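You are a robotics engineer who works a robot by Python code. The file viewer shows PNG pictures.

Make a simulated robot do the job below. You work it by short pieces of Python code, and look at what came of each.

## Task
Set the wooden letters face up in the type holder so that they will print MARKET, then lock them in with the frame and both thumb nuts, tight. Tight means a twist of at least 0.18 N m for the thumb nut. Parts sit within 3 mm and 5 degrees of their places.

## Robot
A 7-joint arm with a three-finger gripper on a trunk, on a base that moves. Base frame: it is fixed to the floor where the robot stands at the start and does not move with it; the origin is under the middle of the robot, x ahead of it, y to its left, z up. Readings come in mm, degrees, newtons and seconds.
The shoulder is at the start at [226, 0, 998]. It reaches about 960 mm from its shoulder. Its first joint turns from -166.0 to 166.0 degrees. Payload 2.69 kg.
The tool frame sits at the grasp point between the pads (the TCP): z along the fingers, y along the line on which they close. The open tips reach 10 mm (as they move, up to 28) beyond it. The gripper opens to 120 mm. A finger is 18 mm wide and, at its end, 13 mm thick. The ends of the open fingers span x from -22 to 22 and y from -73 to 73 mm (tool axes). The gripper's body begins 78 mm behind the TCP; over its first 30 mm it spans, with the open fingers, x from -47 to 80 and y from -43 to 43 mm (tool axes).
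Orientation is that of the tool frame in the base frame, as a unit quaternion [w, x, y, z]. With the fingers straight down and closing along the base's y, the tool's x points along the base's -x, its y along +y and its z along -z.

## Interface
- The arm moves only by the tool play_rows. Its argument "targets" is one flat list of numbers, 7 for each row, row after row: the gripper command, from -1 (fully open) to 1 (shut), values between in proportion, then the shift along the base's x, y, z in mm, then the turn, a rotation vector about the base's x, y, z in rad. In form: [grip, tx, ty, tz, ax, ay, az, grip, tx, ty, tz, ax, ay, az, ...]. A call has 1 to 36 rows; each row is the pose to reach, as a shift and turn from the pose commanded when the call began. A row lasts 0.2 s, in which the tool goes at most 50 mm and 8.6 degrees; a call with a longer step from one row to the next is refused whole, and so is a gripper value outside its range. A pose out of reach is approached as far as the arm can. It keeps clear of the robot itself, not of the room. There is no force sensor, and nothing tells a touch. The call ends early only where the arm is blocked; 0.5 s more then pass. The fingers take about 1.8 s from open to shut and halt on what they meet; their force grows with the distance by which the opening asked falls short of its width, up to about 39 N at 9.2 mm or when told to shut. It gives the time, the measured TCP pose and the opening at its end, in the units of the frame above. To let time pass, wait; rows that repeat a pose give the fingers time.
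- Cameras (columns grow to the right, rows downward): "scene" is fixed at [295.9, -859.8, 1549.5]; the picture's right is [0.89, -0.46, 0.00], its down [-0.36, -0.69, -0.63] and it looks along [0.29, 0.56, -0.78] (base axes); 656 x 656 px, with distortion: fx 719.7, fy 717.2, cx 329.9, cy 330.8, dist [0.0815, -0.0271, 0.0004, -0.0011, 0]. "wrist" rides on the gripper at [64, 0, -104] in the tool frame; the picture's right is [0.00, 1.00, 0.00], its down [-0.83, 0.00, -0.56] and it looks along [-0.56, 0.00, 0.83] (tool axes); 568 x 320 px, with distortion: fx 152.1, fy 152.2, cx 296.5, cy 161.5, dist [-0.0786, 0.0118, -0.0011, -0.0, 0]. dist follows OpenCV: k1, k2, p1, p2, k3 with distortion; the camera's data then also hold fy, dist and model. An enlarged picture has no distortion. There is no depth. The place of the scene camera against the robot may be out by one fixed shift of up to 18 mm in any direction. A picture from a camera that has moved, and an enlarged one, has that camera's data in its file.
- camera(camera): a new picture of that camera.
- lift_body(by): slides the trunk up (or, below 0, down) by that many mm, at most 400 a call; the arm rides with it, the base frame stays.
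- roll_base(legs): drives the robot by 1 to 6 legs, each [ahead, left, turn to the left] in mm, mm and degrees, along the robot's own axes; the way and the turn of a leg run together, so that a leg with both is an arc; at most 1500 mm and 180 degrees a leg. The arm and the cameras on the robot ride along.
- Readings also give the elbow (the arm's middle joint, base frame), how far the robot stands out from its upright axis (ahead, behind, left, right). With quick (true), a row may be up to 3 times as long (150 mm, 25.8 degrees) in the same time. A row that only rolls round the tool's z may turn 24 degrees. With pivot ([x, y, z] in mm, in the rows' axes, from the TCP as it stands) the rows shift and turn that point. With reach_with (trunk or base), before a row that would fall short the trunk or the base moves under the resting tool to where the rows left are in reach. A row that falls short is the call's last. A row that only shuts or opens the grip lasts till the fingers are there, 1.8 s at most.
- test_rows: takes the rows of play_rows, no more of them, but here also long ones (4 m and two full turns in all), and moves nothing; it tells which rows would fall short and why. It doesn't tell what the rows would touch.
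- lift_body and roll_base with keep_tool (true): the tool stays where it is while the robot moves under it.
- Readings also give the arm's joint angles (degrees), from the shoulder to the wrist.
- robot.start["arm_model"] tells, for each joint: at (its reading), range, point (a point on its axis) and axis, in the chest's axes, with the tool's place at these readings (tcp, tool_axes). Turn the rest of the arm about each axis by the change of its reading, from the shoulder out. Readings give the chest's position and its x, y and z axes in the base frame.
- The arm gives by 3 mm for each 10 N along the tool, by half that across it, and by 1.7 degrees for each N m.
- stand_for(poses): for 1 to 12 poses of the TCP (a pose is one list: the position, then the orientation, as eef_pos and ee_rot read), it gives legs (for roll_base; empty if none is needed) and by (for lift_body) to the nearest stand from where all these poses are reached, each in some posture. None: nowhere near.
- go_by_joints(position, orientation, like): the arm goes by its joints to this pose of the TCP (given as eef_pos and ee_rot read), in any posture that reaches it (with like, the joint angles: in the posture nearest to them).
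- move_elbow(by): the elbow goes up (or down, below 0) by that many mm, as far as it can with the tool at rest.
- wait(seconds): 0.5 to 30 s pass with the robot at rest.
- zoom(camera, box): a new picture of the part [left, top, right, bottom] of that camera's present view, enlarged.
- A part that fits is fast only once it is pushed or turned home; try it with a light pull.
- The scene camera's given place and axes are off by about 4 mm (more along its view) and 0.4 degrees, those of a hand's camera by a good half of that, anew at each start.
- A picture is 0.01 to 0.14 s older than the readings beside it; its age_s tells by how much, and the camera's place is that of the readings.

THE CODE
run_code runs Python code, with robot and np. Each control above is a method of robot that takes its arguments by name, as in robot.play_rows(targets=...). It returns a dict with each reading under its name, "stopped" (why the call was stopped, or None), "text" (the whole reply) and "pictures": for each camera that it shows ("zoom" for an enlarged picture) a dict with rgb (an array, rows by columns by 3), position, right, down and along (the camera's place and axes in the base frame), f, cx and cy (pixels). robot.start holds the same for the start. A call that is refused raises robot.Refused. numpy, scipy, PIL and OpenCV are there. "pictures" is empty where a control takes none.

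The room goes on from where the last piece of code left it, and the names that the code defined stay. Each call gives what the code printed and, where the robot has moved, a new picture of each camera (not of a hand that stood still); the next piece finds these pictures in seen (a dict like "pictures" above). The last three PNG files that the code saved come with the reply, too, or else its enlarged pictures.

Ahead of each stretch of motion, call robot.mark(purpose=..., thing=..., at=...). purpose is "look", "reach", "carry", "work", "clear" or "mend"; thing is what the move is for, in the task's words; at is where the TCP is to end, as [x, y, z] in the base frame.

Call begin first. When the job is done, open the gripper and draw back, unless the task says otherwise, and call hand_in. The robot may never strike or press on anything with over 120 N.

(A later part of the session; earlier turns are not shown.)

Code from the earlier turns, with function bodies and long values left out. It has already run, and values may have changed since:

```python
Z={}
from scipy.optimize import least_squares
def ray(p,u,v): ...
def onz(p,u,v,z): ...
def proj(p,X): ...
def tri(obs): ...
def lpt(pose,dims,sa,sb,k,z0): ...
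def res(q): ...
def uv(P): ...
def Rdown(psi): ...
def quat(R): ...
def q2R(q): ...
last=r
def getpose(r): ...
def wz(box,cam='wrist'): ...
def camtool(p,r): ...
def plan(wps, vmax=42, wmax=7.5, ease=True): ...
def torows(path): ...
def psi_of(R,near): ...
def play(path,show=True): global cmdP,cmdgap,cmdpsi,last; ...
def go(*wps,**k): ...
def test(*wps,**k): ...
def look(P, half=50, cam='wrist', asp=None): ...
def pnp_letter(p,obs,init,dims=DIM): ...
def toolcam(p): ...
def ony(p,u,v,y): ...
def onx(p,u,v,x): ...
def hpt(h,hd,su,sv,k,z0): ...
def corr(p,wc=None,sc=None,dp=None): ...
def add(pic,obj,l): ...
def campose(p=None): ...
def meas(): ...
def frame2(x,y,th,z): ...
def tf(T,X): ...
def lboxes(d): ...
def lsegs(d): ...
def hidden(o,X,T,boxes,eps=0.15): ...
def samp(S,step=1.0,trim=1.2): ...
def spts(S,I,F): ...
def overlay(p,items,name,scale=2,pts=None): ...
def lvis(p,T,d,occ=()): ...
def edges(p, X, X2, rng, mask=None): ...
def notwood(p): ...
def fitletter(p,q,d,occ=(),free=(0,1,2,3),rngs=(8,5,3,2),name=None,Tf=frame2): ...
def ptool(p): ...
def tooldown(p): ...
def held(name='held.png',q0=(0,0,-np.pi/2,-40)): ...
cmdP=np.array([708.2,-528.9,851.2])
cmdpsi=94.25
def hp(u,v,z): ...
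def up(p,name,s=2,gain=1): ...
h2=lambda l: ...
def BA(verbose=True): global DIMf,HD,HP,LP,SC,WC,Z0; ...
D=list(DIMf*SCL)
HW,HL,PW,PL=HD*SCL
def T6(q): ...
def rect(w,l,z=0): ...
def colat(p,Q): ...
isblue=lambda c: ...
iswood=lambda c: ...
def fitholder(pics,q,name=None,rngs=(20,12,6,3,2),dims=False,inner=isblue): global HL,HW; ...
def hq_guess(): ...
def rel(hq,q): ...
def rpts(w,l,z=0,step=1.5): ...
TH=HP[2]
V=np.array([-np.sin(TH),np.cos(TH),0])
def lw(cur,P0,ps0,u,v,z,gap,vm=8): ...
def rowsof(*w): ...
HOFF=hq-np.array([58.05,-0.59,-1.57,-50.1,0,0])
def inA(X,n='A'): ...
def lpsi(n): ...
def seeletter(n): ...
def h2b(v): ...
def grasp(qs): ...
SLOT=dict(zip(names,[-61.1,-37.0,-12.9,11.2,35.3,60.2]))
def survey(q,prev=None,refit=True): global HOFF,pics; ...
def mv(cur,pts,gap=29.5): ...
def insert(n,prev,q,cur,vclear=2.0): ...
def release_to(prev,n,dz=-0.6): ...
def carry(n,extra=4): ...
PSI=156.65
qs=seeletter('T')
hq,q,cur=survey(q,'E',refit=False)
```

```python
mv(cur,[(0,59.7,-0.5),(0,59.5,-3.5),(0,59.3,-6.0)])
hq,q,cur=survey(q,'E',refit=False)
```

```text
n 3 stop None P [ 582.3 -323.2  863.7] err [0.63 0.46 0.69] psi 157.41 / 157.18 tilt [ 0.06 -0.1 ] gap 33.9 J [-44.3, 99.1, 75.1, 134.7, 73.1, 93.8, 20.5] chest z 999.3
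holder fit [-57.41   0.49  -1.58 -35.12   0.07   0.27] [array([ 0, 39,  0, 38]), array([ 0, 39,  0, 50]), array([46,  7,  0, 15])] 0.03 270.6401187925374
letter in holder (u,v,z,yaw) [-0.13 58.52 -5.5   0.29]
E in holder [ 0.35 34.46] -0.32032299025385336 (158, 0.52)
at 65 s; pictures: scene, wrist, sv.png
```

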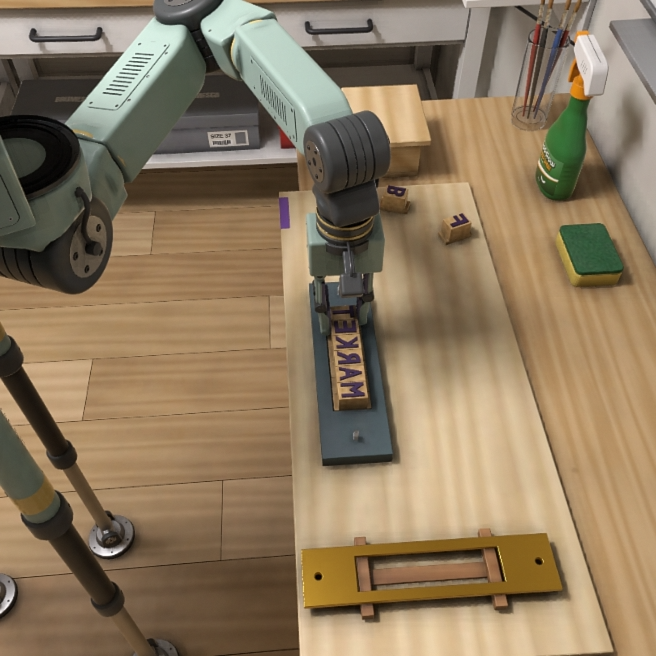

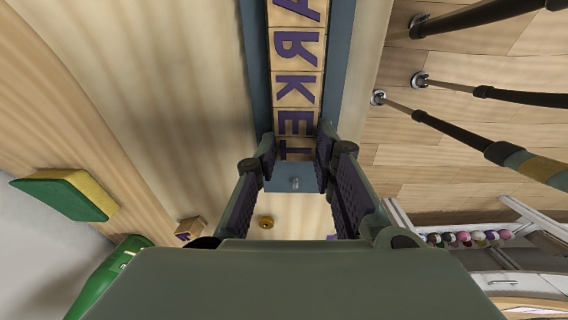

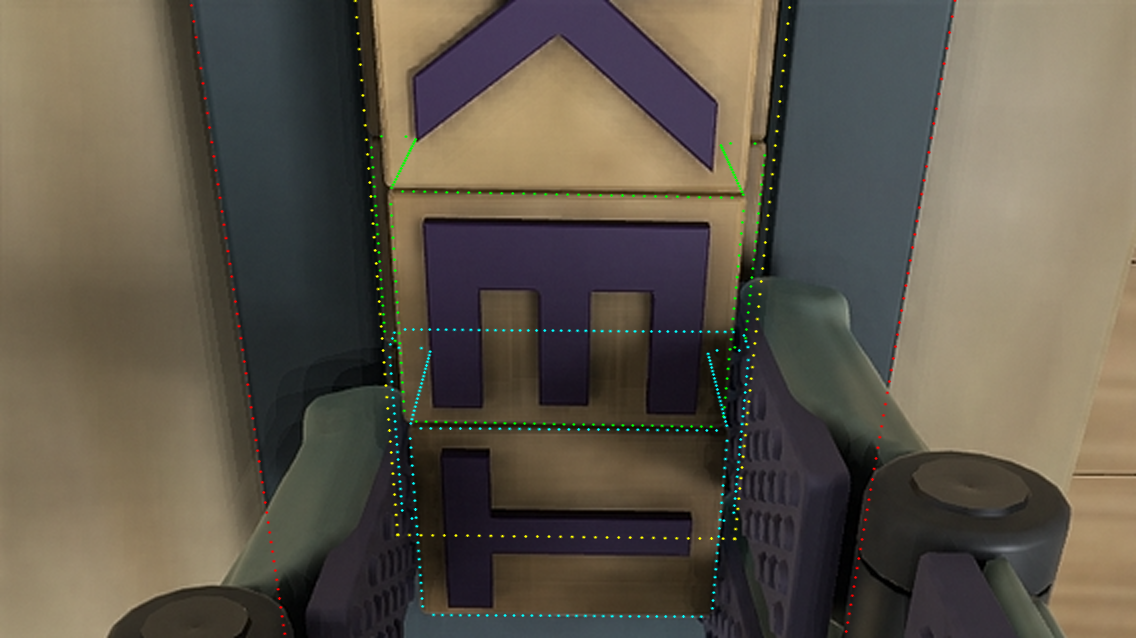

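```python
up(Z['fE1'],'a.png');up(Z['fE2'],'b.png');up(Z['fR2'],'c.png')
```

```text
at 65 s; pictures: a.png, b.png, c.png
```

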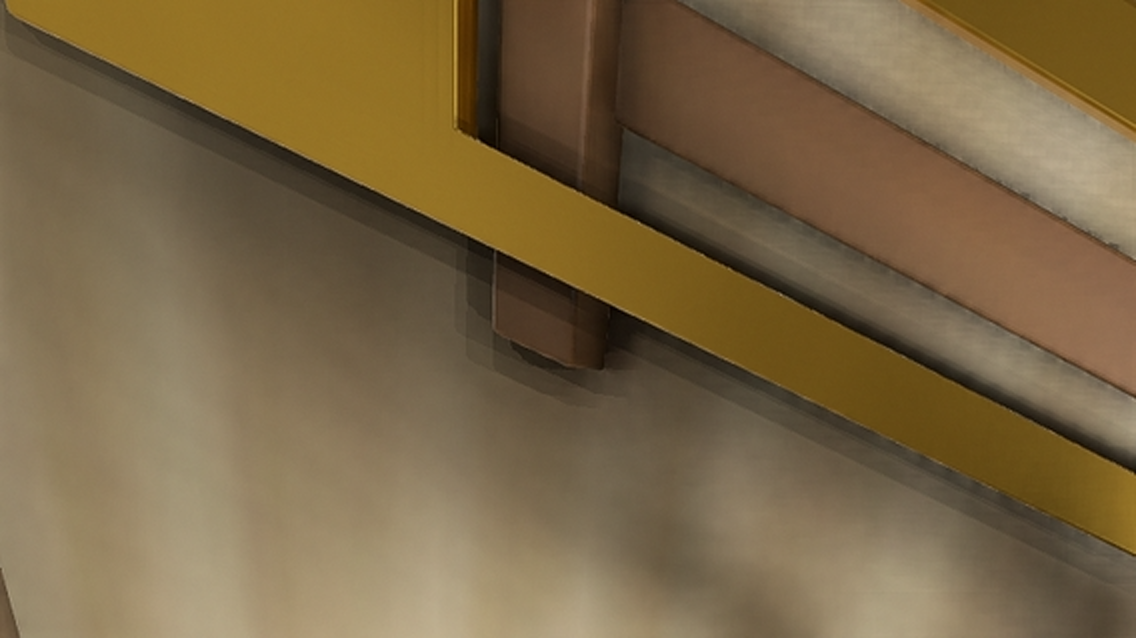

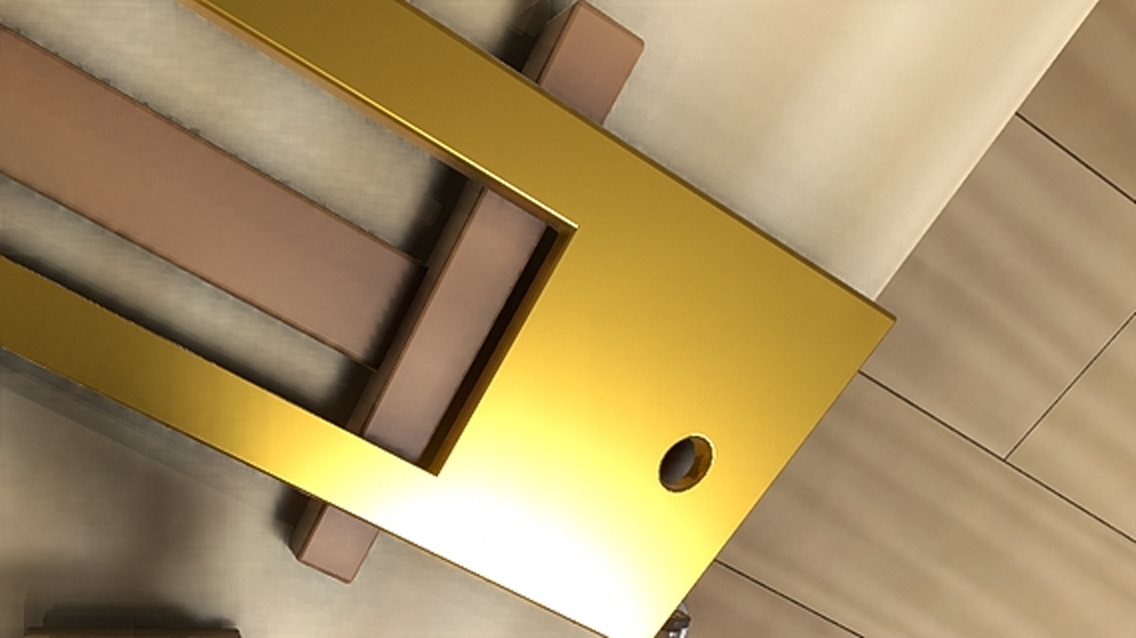

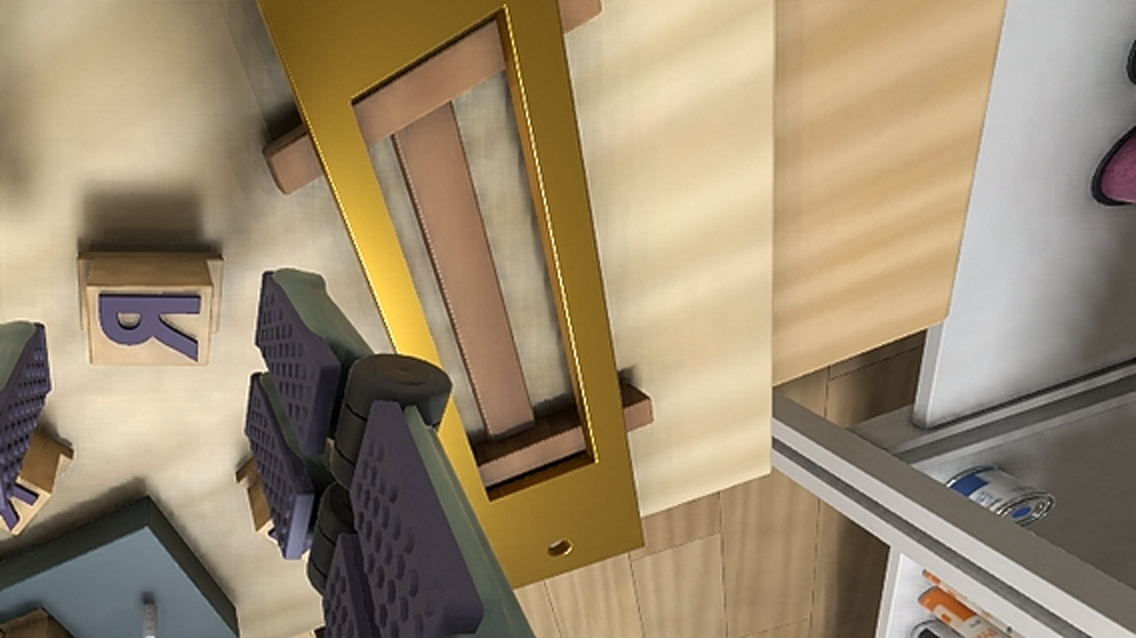

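```python
c=lambda k:corr(Z[k]);hf=lambda u,v:((u-.5)/2,(v-.5)/2)
Wc=[tri([(c('frameL'),280,214),(c('fE2'),*hf(438,476)),(c('fR2'),*hf(490,501))]),tri([(c('frameL'),295,369),(c('fE2'),*hf(579,226)),(c('fR2'),*hf(596,461))]),
tri([(c('frameR'),257,206),(c('fE1'),*hf(455,127)),(c('fR2'),*hf(351,100))]),tri([(c('frameR'),291,358),(c('fR2'),*hf(508,5))])]
for w in Wc:print(w)
print('hole',tri([(c('frameL'),125,301),(c('fE2'),*hf(687,462)),(c('fR2'),*hf(560,548))]),'bar',tri([(c('frameL'),282,132),(c('fE2'),*hf(348,583))]))
FC=np.mean([w[0] for w in Wc],0);a=Wc[2][0]+Wc[3][0]-Wc[0][0]-Wc[1][0];FTH=np.degrees(np.arctan2(a[1],a[0]));print(FC,FTH,np.linalg.norm(a)/2,np.linalg.norm(Wc[0][0]-Wc[1][0]))
Z['fS']=wz([295,560,385,650],'scene');up(Z['fS'],'a.png',1)
Z['nS']=wz([335,215,395,275],'scene');up(Z['nS'],'b.png',1)
Z['stS']=wz([325,405,385,465],'scene');up(Z['stS'],'c.png',1)
```

```text
(array([ 450.41, -598.28,  827.35]), [0.2, 0.34, 0.16])
(array([ 436.27, -631.53,  827.21]), [0.32, 0.14, 0.19])
(array([ 586.59, -656.05,  828.26]), [0.72, 0.38, 0.44])
(array([ 572.36, -689.5 ,  829.15]), [0.47, 0.47])
hole (array([ 408.94, -600.18,  827.65]), [0.28, 0.23, 0.17]) bar (array([ 461.73, -578.77,  820.99]), [0.05, 0.05])
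[ 511.41 -643.84  827.99] -23.031024445771646 147.93029063108608 36.128541008664925
at 65 s; pictures: a.png, b.png, c.png
```

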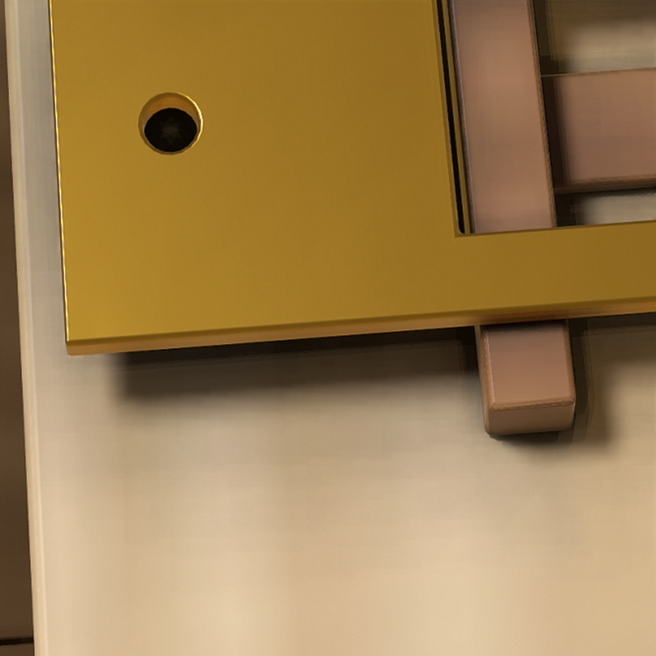

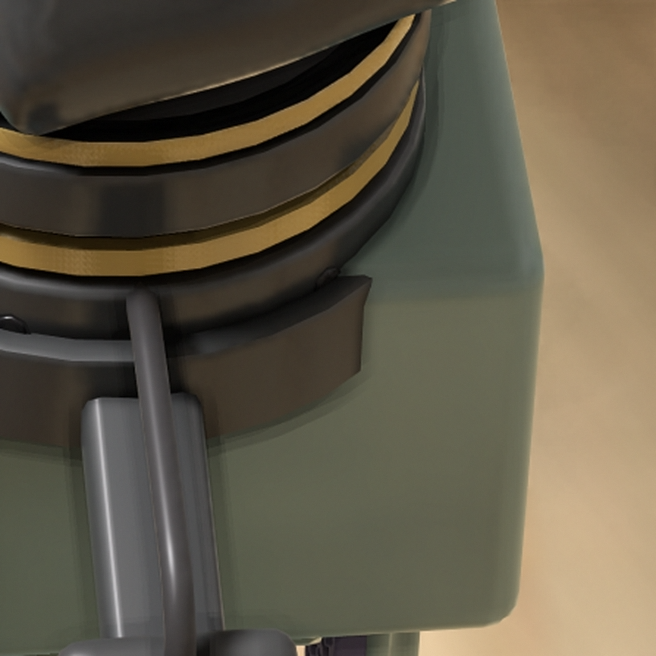

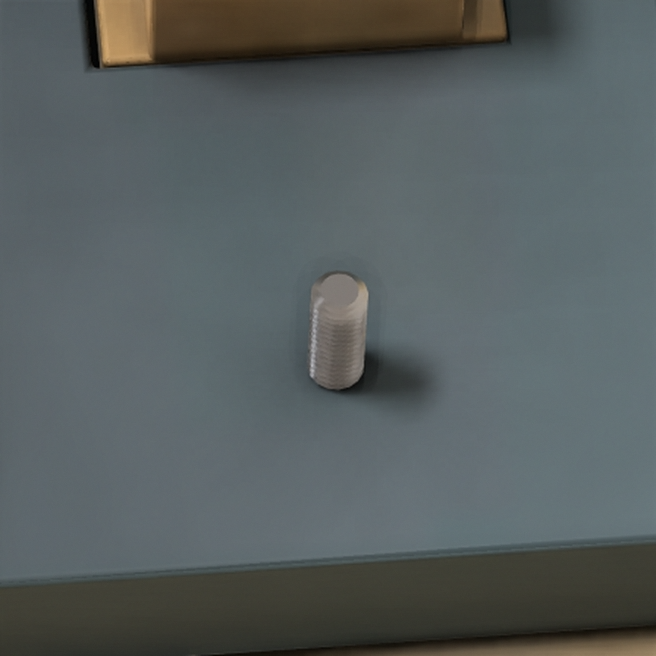

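```python
p=corr(Z['pM_s'])
qq,e=pnp_letter(p,[(1,-1,'t',498,316),(1,-1,'0',523,428),(1,-1,'h',523,406),(1,1,'t',487,206)][:3],[537,-430,TH,842],D);print(qq,e)
# keep z from the wrist fit, solve x,y only
f=lambda w:np.concatenate([proj(p,lpt([w[0],w[1],TH],D,sa,sb,k,842))[0]-[u,v] for sa,sb,k,u,v in[(1,-1,'t',498,316),(1,-1,'0',523,428),(1,-1,'h',523,406)]])
s=least_squares(f,[537,-430]);print(s.x,s.fun)
Ti=np.linalg.inv(frame2(*s.x,TH,842))
for nm,a,vv in[('single pad corner',(501,373),-10.1),('single body',(540,375),-9.5),('pair pad corner',(283,457),-23.1),('pair body',(240,463),-22.5)]:
    o,d=ray(p,*a);o2=tf(Ti,o);d2=Ti[:3,:3]@d;print(nm,o2+d2*(vv-o2[1])/d2[1])
up(look(hp(0,58,845),28,'scene'),'a.png',1,1.5)
```

```text
[ 545.33 -424.32   -0.75  842.01] 0.4607258998546234
[ 537.92 -428.04] [-0.49  6.28 -0.55 -3.1   1.04 -3.25]
single pad corner [ 18.15 -10.1   12.79]
single body [24.56 -9.5  10.63]
pair pad corner [-17.77 -23.1   12.42]
pair body [-24.53 -22.5   10.57]
at 65 s; pictures: a.png
```

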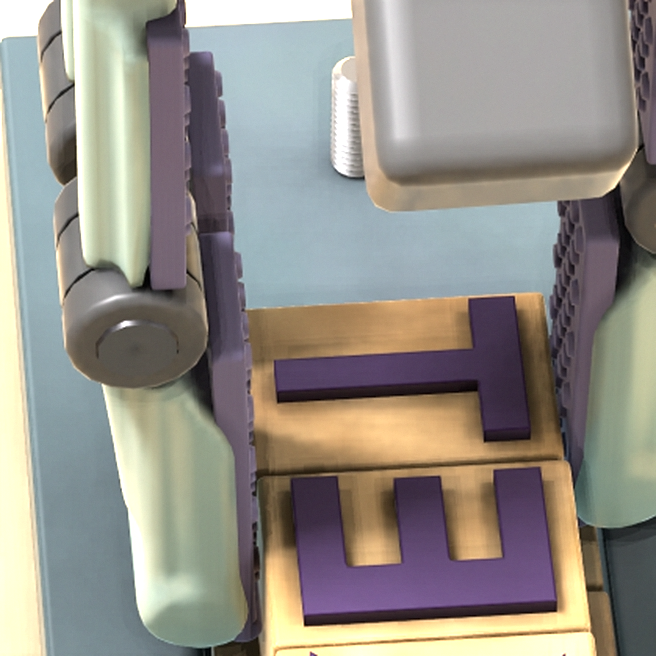

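```python
robot.mark(purpose='clear',thing='wooden letter T',at=list(cmdP+[0,0,40]))
P=cmdP+V*1.4;ps=cmdpsi-.2
play(rowsof((P+[0,0,-.3],ps,29.5),(P+[0,0,-.5],ps,40),(P+[0,0,-.5],ps,48),(P+[0,0,16],ps,50),(P+[0,0,38],ps,52)),show=False)
t=np.r_[FC[:2],846.5];robot.mark(purpose='reach',thing='frame',at=list(t))
d=t-cmdP;d[2]=0;d/=np.linalg.norm(d);fps=FTH+90
go((cmdP+d*22+[0,0,8],ps-7,56),(t-d*25+[0,0,50],fps+6,76),(t+[0,0,30],fps,76,22))
Z['hF1']=wz([206,0,386,101]);Z['hF2']=wz([216,80,376,170]);Z['hF3']=wz([226,150,366,229])
up(look(hp(0,0,840),65,'scene'),'b.png',1,1.1);up(Z['hF1'],'a.png');up(Z['hF3'],'c.png')
```

```text
n 13 stop None P [ 511.8 -643.5  876.8] err [0.39 0.34 0.3 ] psi 67.16 / 66.97 tilt [ 0.11 -0.02] gap 75.6 J [13.4, 99.4, 81.3, 98.9, 79.4, 97.0, 89.3] chest z 999.3
at 70 s; pictures: scene, wrist, b.png, a.png, c.png
```

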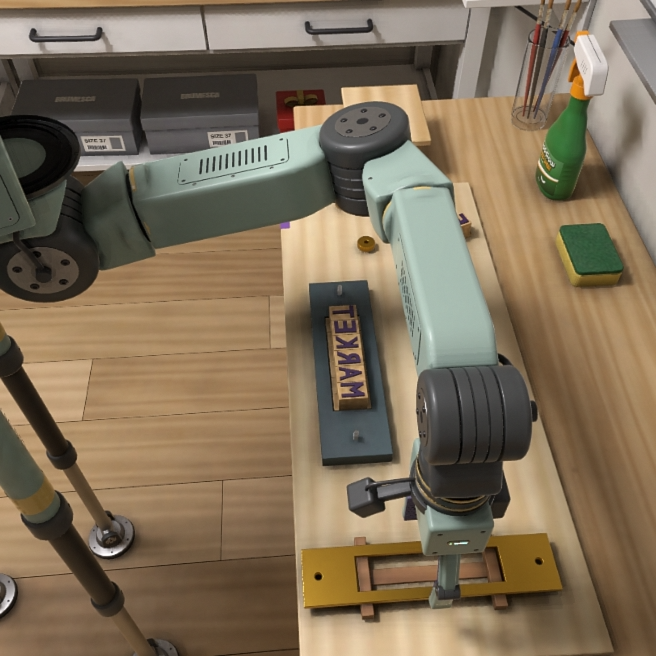

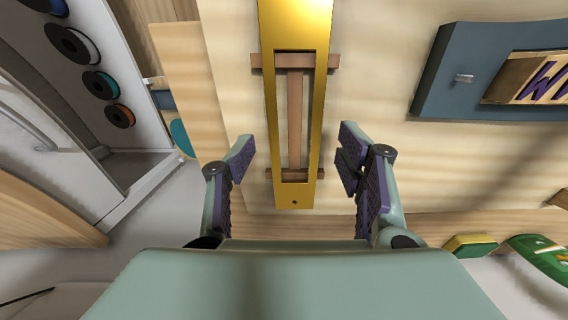

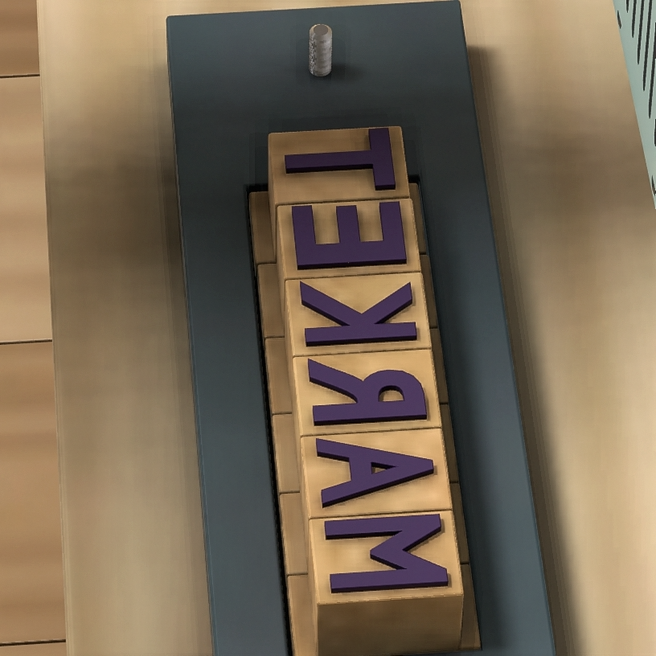

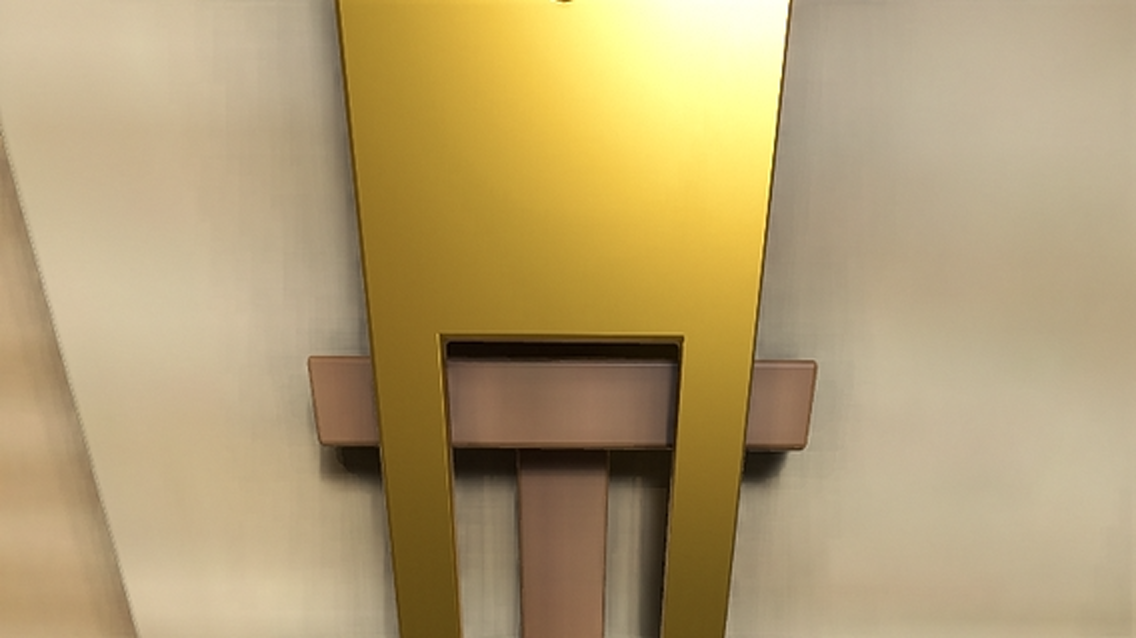

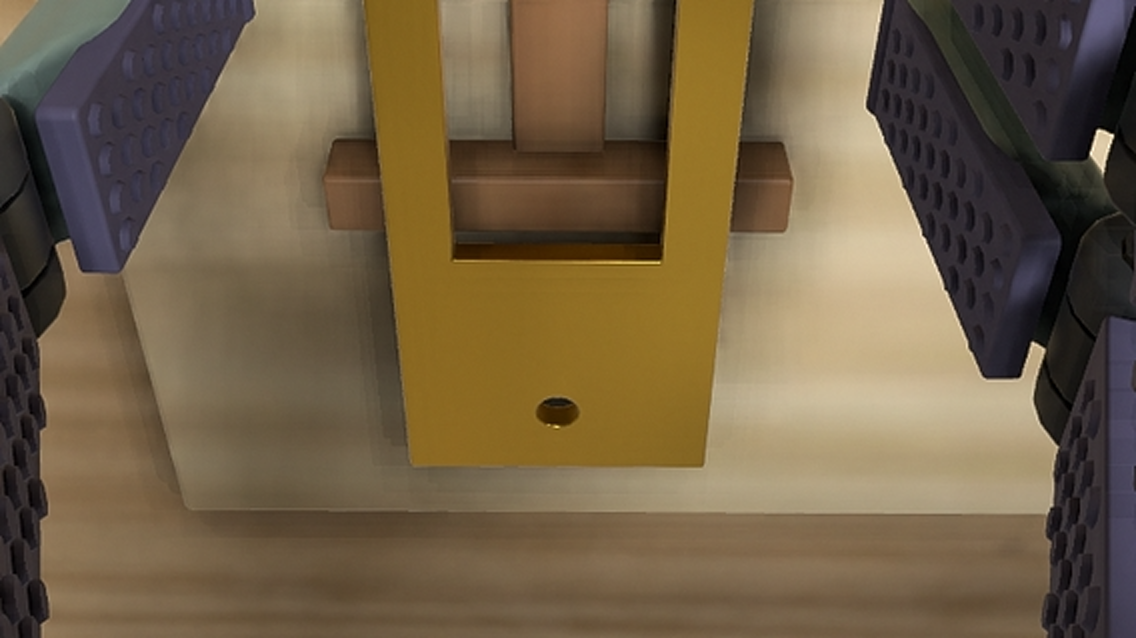

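```python
FW,FL,WW,WL,FT=57.5,257.1,36.3,149.8,6.0
def isgold(c):return (c[:,2]<c[:,1]*0.5)&(c[:,1]>c[:,0]*0.6)
def fitframe(pics,q,rngs=(20,12,6,3,2),dims=False,tilt=.3):
    global FL,WW,WL
    q=np.array(q,float);dd=np.array([FL,WW,WL])
    mk=lambda d:np.concatenate([rect(FW,d[0]),rect(d[1],d[2])])
    for rng in rngs:
        S=mk(dd);I,F=samp(S,1.5,2);Xl=spts(S,I,F);Xl2=spts(S,I,F+.001);E=[];T=T6(q)
        for p in pics:
            X=tf(T,Xl);e,n,ok=edges(p,X,tf(T,Xl2),rng);ok&=((X-p['position'])@p['along']>20)
            c1,c2=colat(p,e+4*n),colat(p,e-4*n);ok&=isgold(c1)^isgold(c2)
            ok&=np.isin(I,[0,1,2,3,6]);E.append((e,n,ok))
        def f(w):
            X=tf(T6(w),spts(mk(w[6:] if dims else dd),I,F))
            return np.concatenate([((proj(p,X[ok])-e[ok])*n[ok]).sum(1) for p,(e,n,ok) in zip(pics,E)]+[w[4:6]/tilt]+([(w[6:]-dd)/.3] if dims else []))
        s=least_squares(f,np.r_[q,dd] if dims else q,loss='cauchy',f_scale=max(.7,rng/3),x_scale='jac');q=s.x[:6]
    print('frame fit',q,np.degrees(q[2]),s.x[6:],[np.bincount(I[ok],minlength=8) for e,n,ok in E],round(float(np.median(np.abs(s.fun))),2))
    return q
pf=[tooldown(Z[k]) for k in('hF1','hF2','hF3')]
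fq=fitframe(pf,[0,0,-np.pi/2,-49.5,0,0])
def fitems(fq):
    T=T6(fq);th=np.linspace(0,2*np.pi,30)
    return [(tf(T,rpts(FW,FL)),(255,0,0)),(tf(T,rpts(WW,WL)),(0,255,255)),(tf(T,rpts(WW,WL,-FT)),(0,0,255))]+[(tf(T,np.c_[4.4*np.cos(th),s*112.8+4.4*np.sin(th),0*th]),(255,0,255)) for s in(-1,1)]
overlay(pf[0],fitems(fq),'a.png');overlay(pf[2],fitems(fq),'c.png')
```

```text
frame fit [  1.44  -1.5   -1.58 -50.09   0.01   0.82] -90.39587145351709 [] [array([ 0, 39,  0, 46,  0,  0, 14,  0]), array([ 0, 68,  0, 67,  0,  0,  0,  0]), array([35, 69,  0, 69,  0,  0,  0,  0])] 0.25
at 70 s; pictures: a.png, c.png
```

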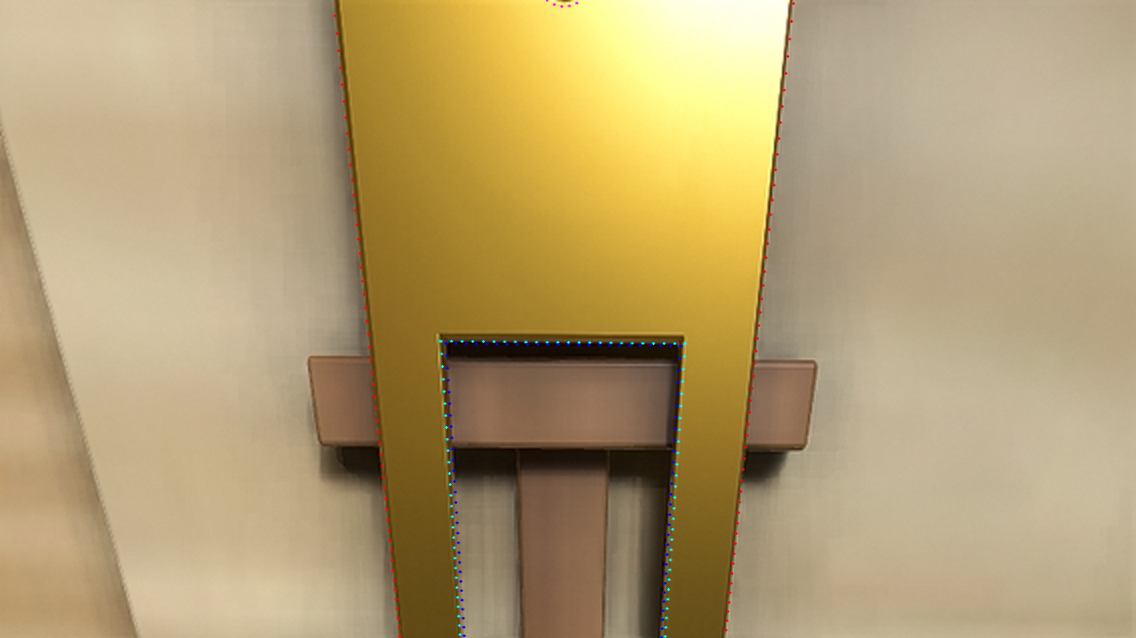

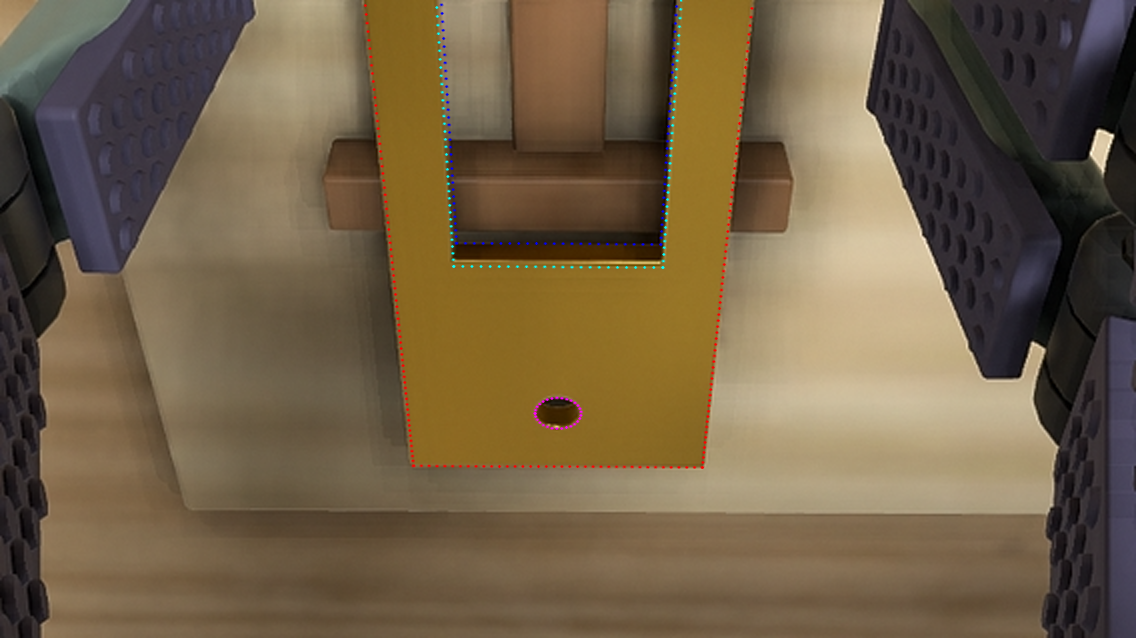

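```python
WW,WL=35.2,148.4
fq=fitframe(pf,fq)
d=h2b([fq[0]-0.3,fq[1],fq[3]+19.0]);ps=cmdpsi+np.degrees(fq[2])+90;P=cmdP.copy();print(d,ps)
play(rowsof((P+d*[1,1,.45],ps,74),(P+d*[1,1,.85],ps,70),(P+d,ps,66)))
def fpics():return [tooldown(wz(b)) for b in([196,0,396,112],[216,85,376,175],[226,161,366,240])]
pf=fpics();fq=fitframe(pf,[0.3,0,-np.pi/2,-19,0,0.2])
overlay(pf[1],fitems(fq),'a.png');overlay(pf[2],fitems(fq),'c.png')
up(look(np.r_[FC[:2],828]-V*28,30,'scene'),'b.png',1,1.3)
```

```text
frame fit [  0.75  -1.5   -1.58 -49.98  -0.01   0.64] -90.40968276640102 [] [array([ 0, 40,  0, 47,  0,  0, 13,  0]), array([ 0, 67,  0, 67,  0,  0,  0,  0]), array([35, 69,  0, 68,  0,  0,  0,  0])] 0.22
[ -0.17  -1.56 -30.98] 66.55929278782733
n 3 stop None P [ 511.6 -645.   846. ] err [0.37 0.4  0.48] psi 66.82 / 66.56 tilt [ 0.11 -0.02] gap 66.3 J [13.4, 97.2, 84.0, 99.9, 82.0, 94.6, 89.4] chest z 999.2
frame fit [  0.26   0.51  -1.57 -18.38  -0.05   0.55] -89.95997195283542 [] [array([ 0, 37,  0, 42,  0,  0, 17,  0]), array([ 0, 55,  0, 55,  0,  0,  0,  0]), array([35, 72,  0, 72,  0,  0,  0,  0])] 0.2
at 71 s; pictures: scene, wrist, a.png, c.png, b.png
```

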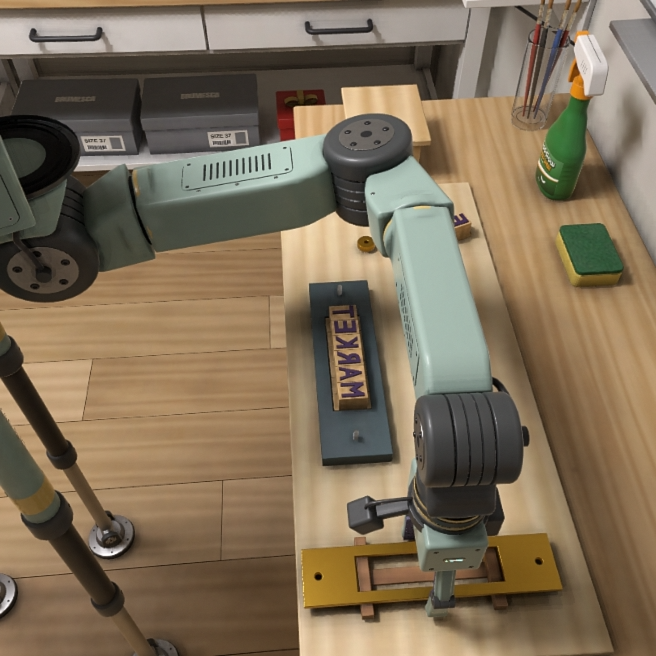

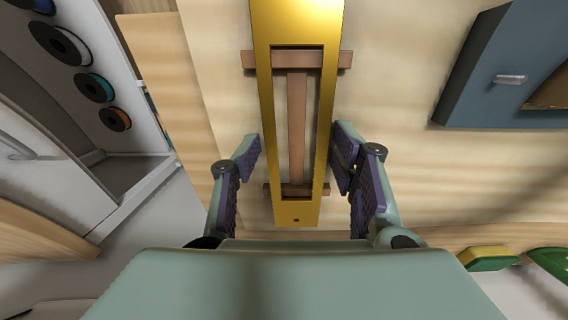

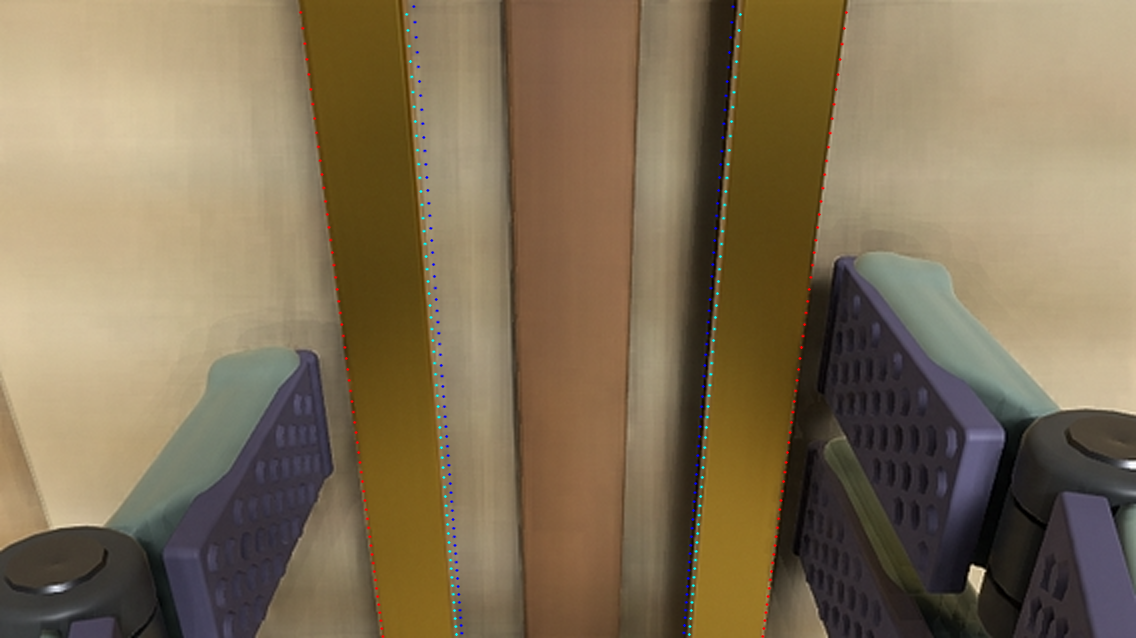

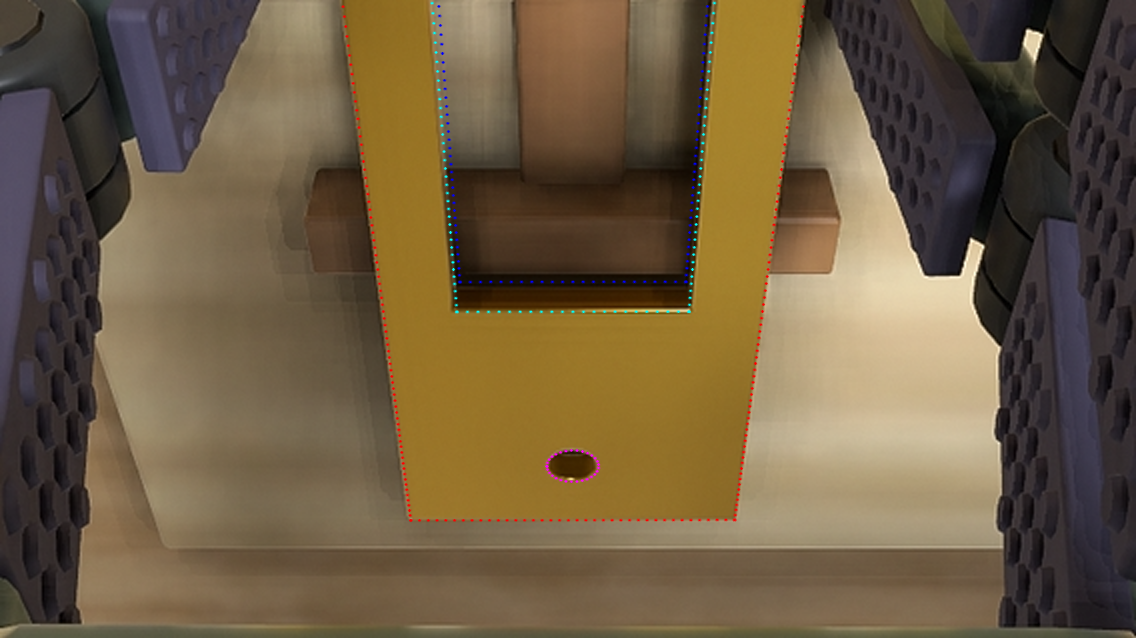

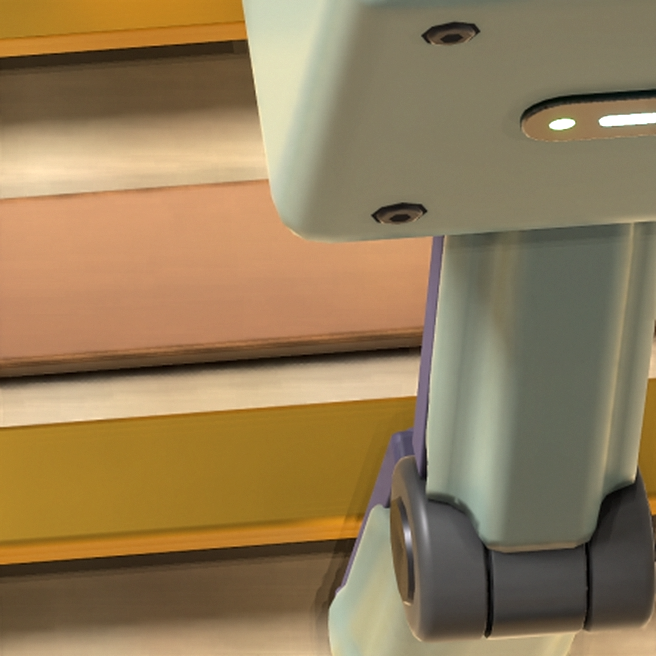

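```python
P=cmdP+h2b([0,.4,0])
play(rowsof((P,cmdpsi,59),(P,cmdpsi,46)))
pf=fpics();fq=fitframe(pf,fq)
robot.mark(purpose='carry',thing='frame',at=list(hp(0,0,855)))
play(rowsof((P+[0,0,5],cmdpsi,46),(P+[0,0,16],cmdpsi,46)))
pf=fpics();fq=fitframe(pf,fq,tilt=2)
overlay(pf[1],fitems(fq),'a.png');overlay(pf[2],fitems(fq),'c.png')
```

```text
n 2 stop None P [ 511.7 -644.9  846.5] err [0.31 0.13 0.98] psi 66.82 / 66.56 tilt [0.25 0.07] gap 57.9 J [13.4, 97.3, 84.0, 99.9, 81.9, 94.7, 89.4] chest z 999.2
frame fit [  0.21  -0.1   -1.58 -18.94  -0.05   0.56] -90.25535902907262 [] [array([ 0, 36,  0, 44,  0,  0, 12,  0]), array([ 0, 56,  0, 56,  0,  0,  0,  0]), array([35, 72,  0, 72,  0,  0,  0,  0])] 0.26
n 2 stop None P [ 511.6 -645.5  861.7] err [ 0.21 -0.47  0.18] psi 66.82 / 66.56 tilt [ 0.11 -0.02] gap 57.9 J [13.5, 98.4, 82.7, 99.3, 80.6, 95.8, 89.6] chest z 999.2
frame fit [  0.23  -0.05  -1.57 -18.93  -0.21   0.56] -90.20069740712357 [] [array([ 0, 36,  0, 45,  0,  0,  8,  0]), array([ 0, 56,  0, 56,  0,  0,  0,  0]), array([35, 72,  0, 72,  0,  0,  0,  0])] 0.22
at 73 s; pictures: scene, wrist, a.png, c.png
```

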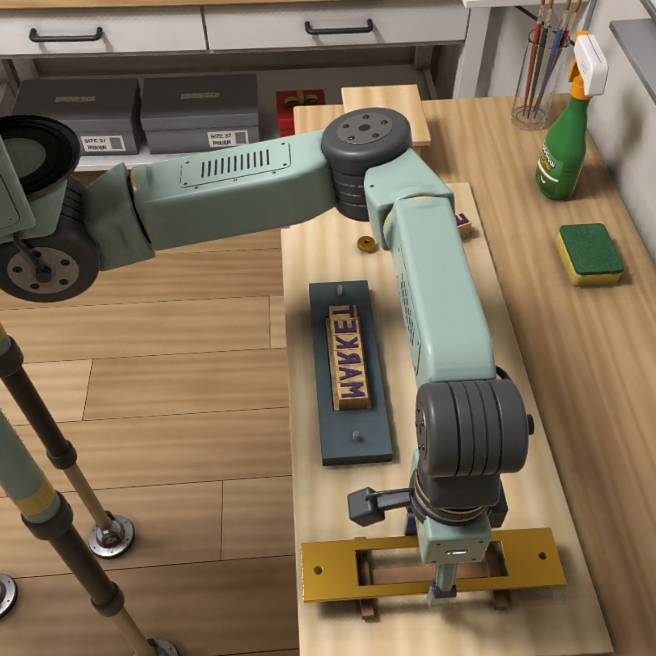

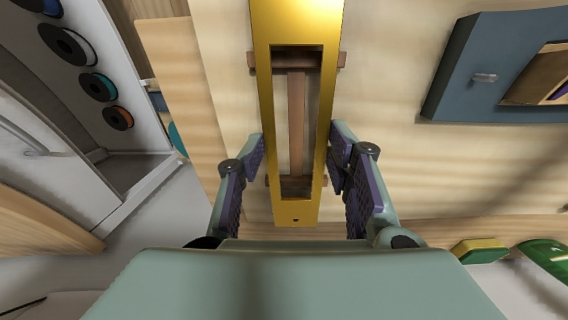

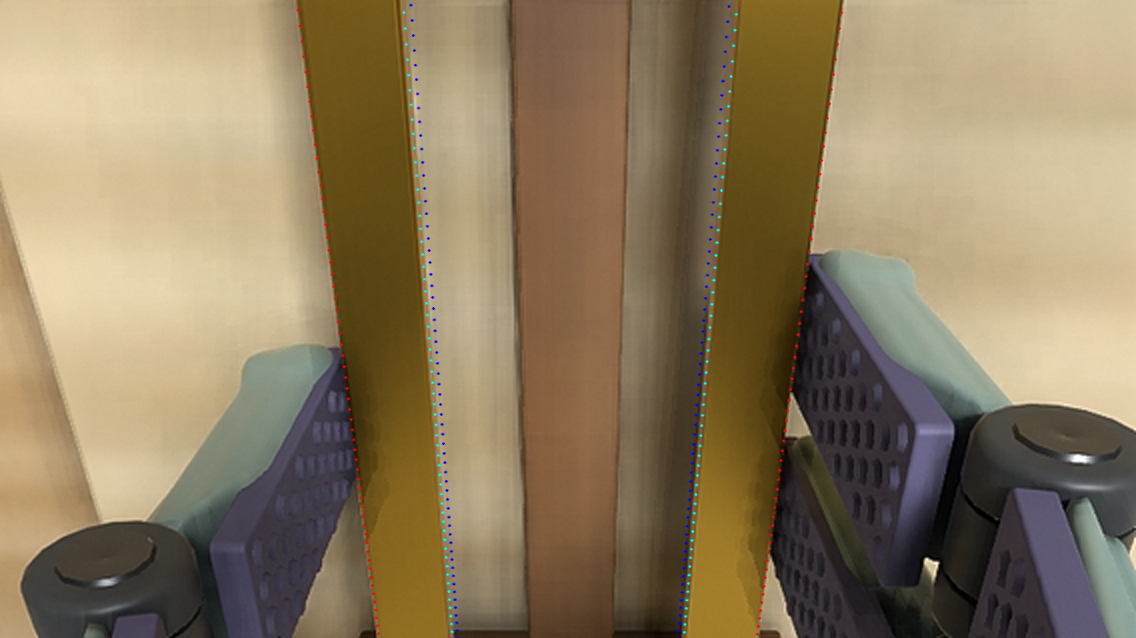

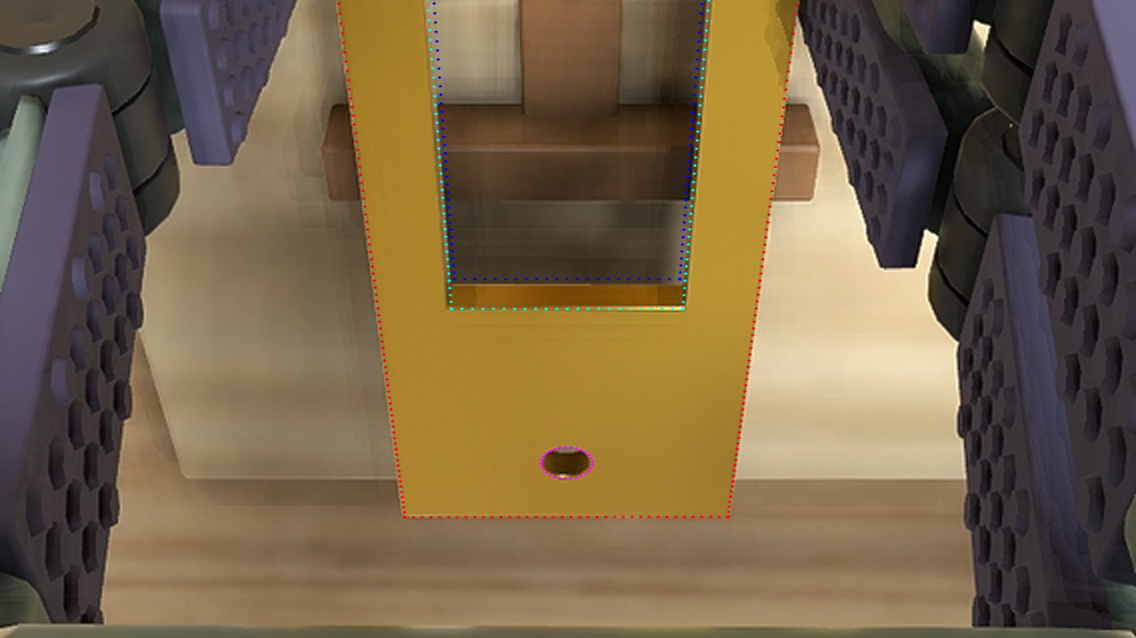

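```python
t=hp(0,0,883);P=cmdP.copy();d=t-P;d[2]=0;d/=np.linalg.norm(d)
go((P+d*8+[0,0,28],cmdpsi+3,46,22),(np.r_[(P+d*50)[:2],905],cmdpsi+18,46,35),(np.r_[(t-d*15)[:2],903],PSI-3,46,35),(t+[0,0,10],PSI,46,15),(t,PSI,46,8))
def surveyF(fq):
    pics=[tooldown(wz(b)) for b in([196,0,396,112],[216,60,376,150],[226,161,366,240])]
    hq=fitholder(pics,hq_guess()+HOFF)
    pf=fpics();fq=fitframe(pf,fq,tilt=2,rngs=(6,3,2))
    T=np.linalg.inv(T6(hq))@T6(fq)
    c=np.array([T[0,3],T[1,3],T[2,3]-5,np.degrees(np.arctan2(T[1,0],T[0,0]))]);print('frame underside in holder',c,'tilt',np.degrees(T[2,:2]))
    th=np.linspace(0,2*np.pi,20)
    it=fitems(fq)[:3]+[(tf(T6(hq),rpts(HW,HL)),(255,255,0)),(tf(T6(hq),rpts(34,144,24)),(0,255,0))]
    overlay(pf[0],it,'a.png');overlay(pf[2],it,'c.png')
    return hq,fq,c
hq,fq2,cur=surveyF(fq)
up(look(hp(0,-100,850),45,'scene'),'b.png',1,1.2)
```

```text
n 15 stop None P [ 560.9 -376.4  882.6] err [ 1.25  0.02 -0.4 ] psi 156.74 / 156.65 tilt [0.19 0.13] gap 57.9 J [-34.6, 103.9, 74.0, 132.6, 69.2, 92.2, 13.2] chest z 998.5
holder fit [  4.22   0.33  -1.57 -62.86   0.    -1.71] [array([ 0, 24,  0, 57]), array([ 0, 11,  0, 48]), array([ 1, 53,  0, 23])] 0.06 270.6401187925374
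frame fit [  0.24  -0.25  -1.57 -18.68  -0.16   0.7 ] -90.18099222964588 [] [array([ 0, 27,  0, 45,  0,  0, 20,  0]), array([ 0, 47,  0, 56,  0,  0,  0,  0]), array([34, 72,  0, 70,  0,  0,  0,  0])] 0.26
frame underside in holder [ 0.58 -2.67 39.27 -0.44] tilt [ 0.17 -2.4 ]
at 76 s; pictures: scene, wrist, a.png, c.png, b.png
```

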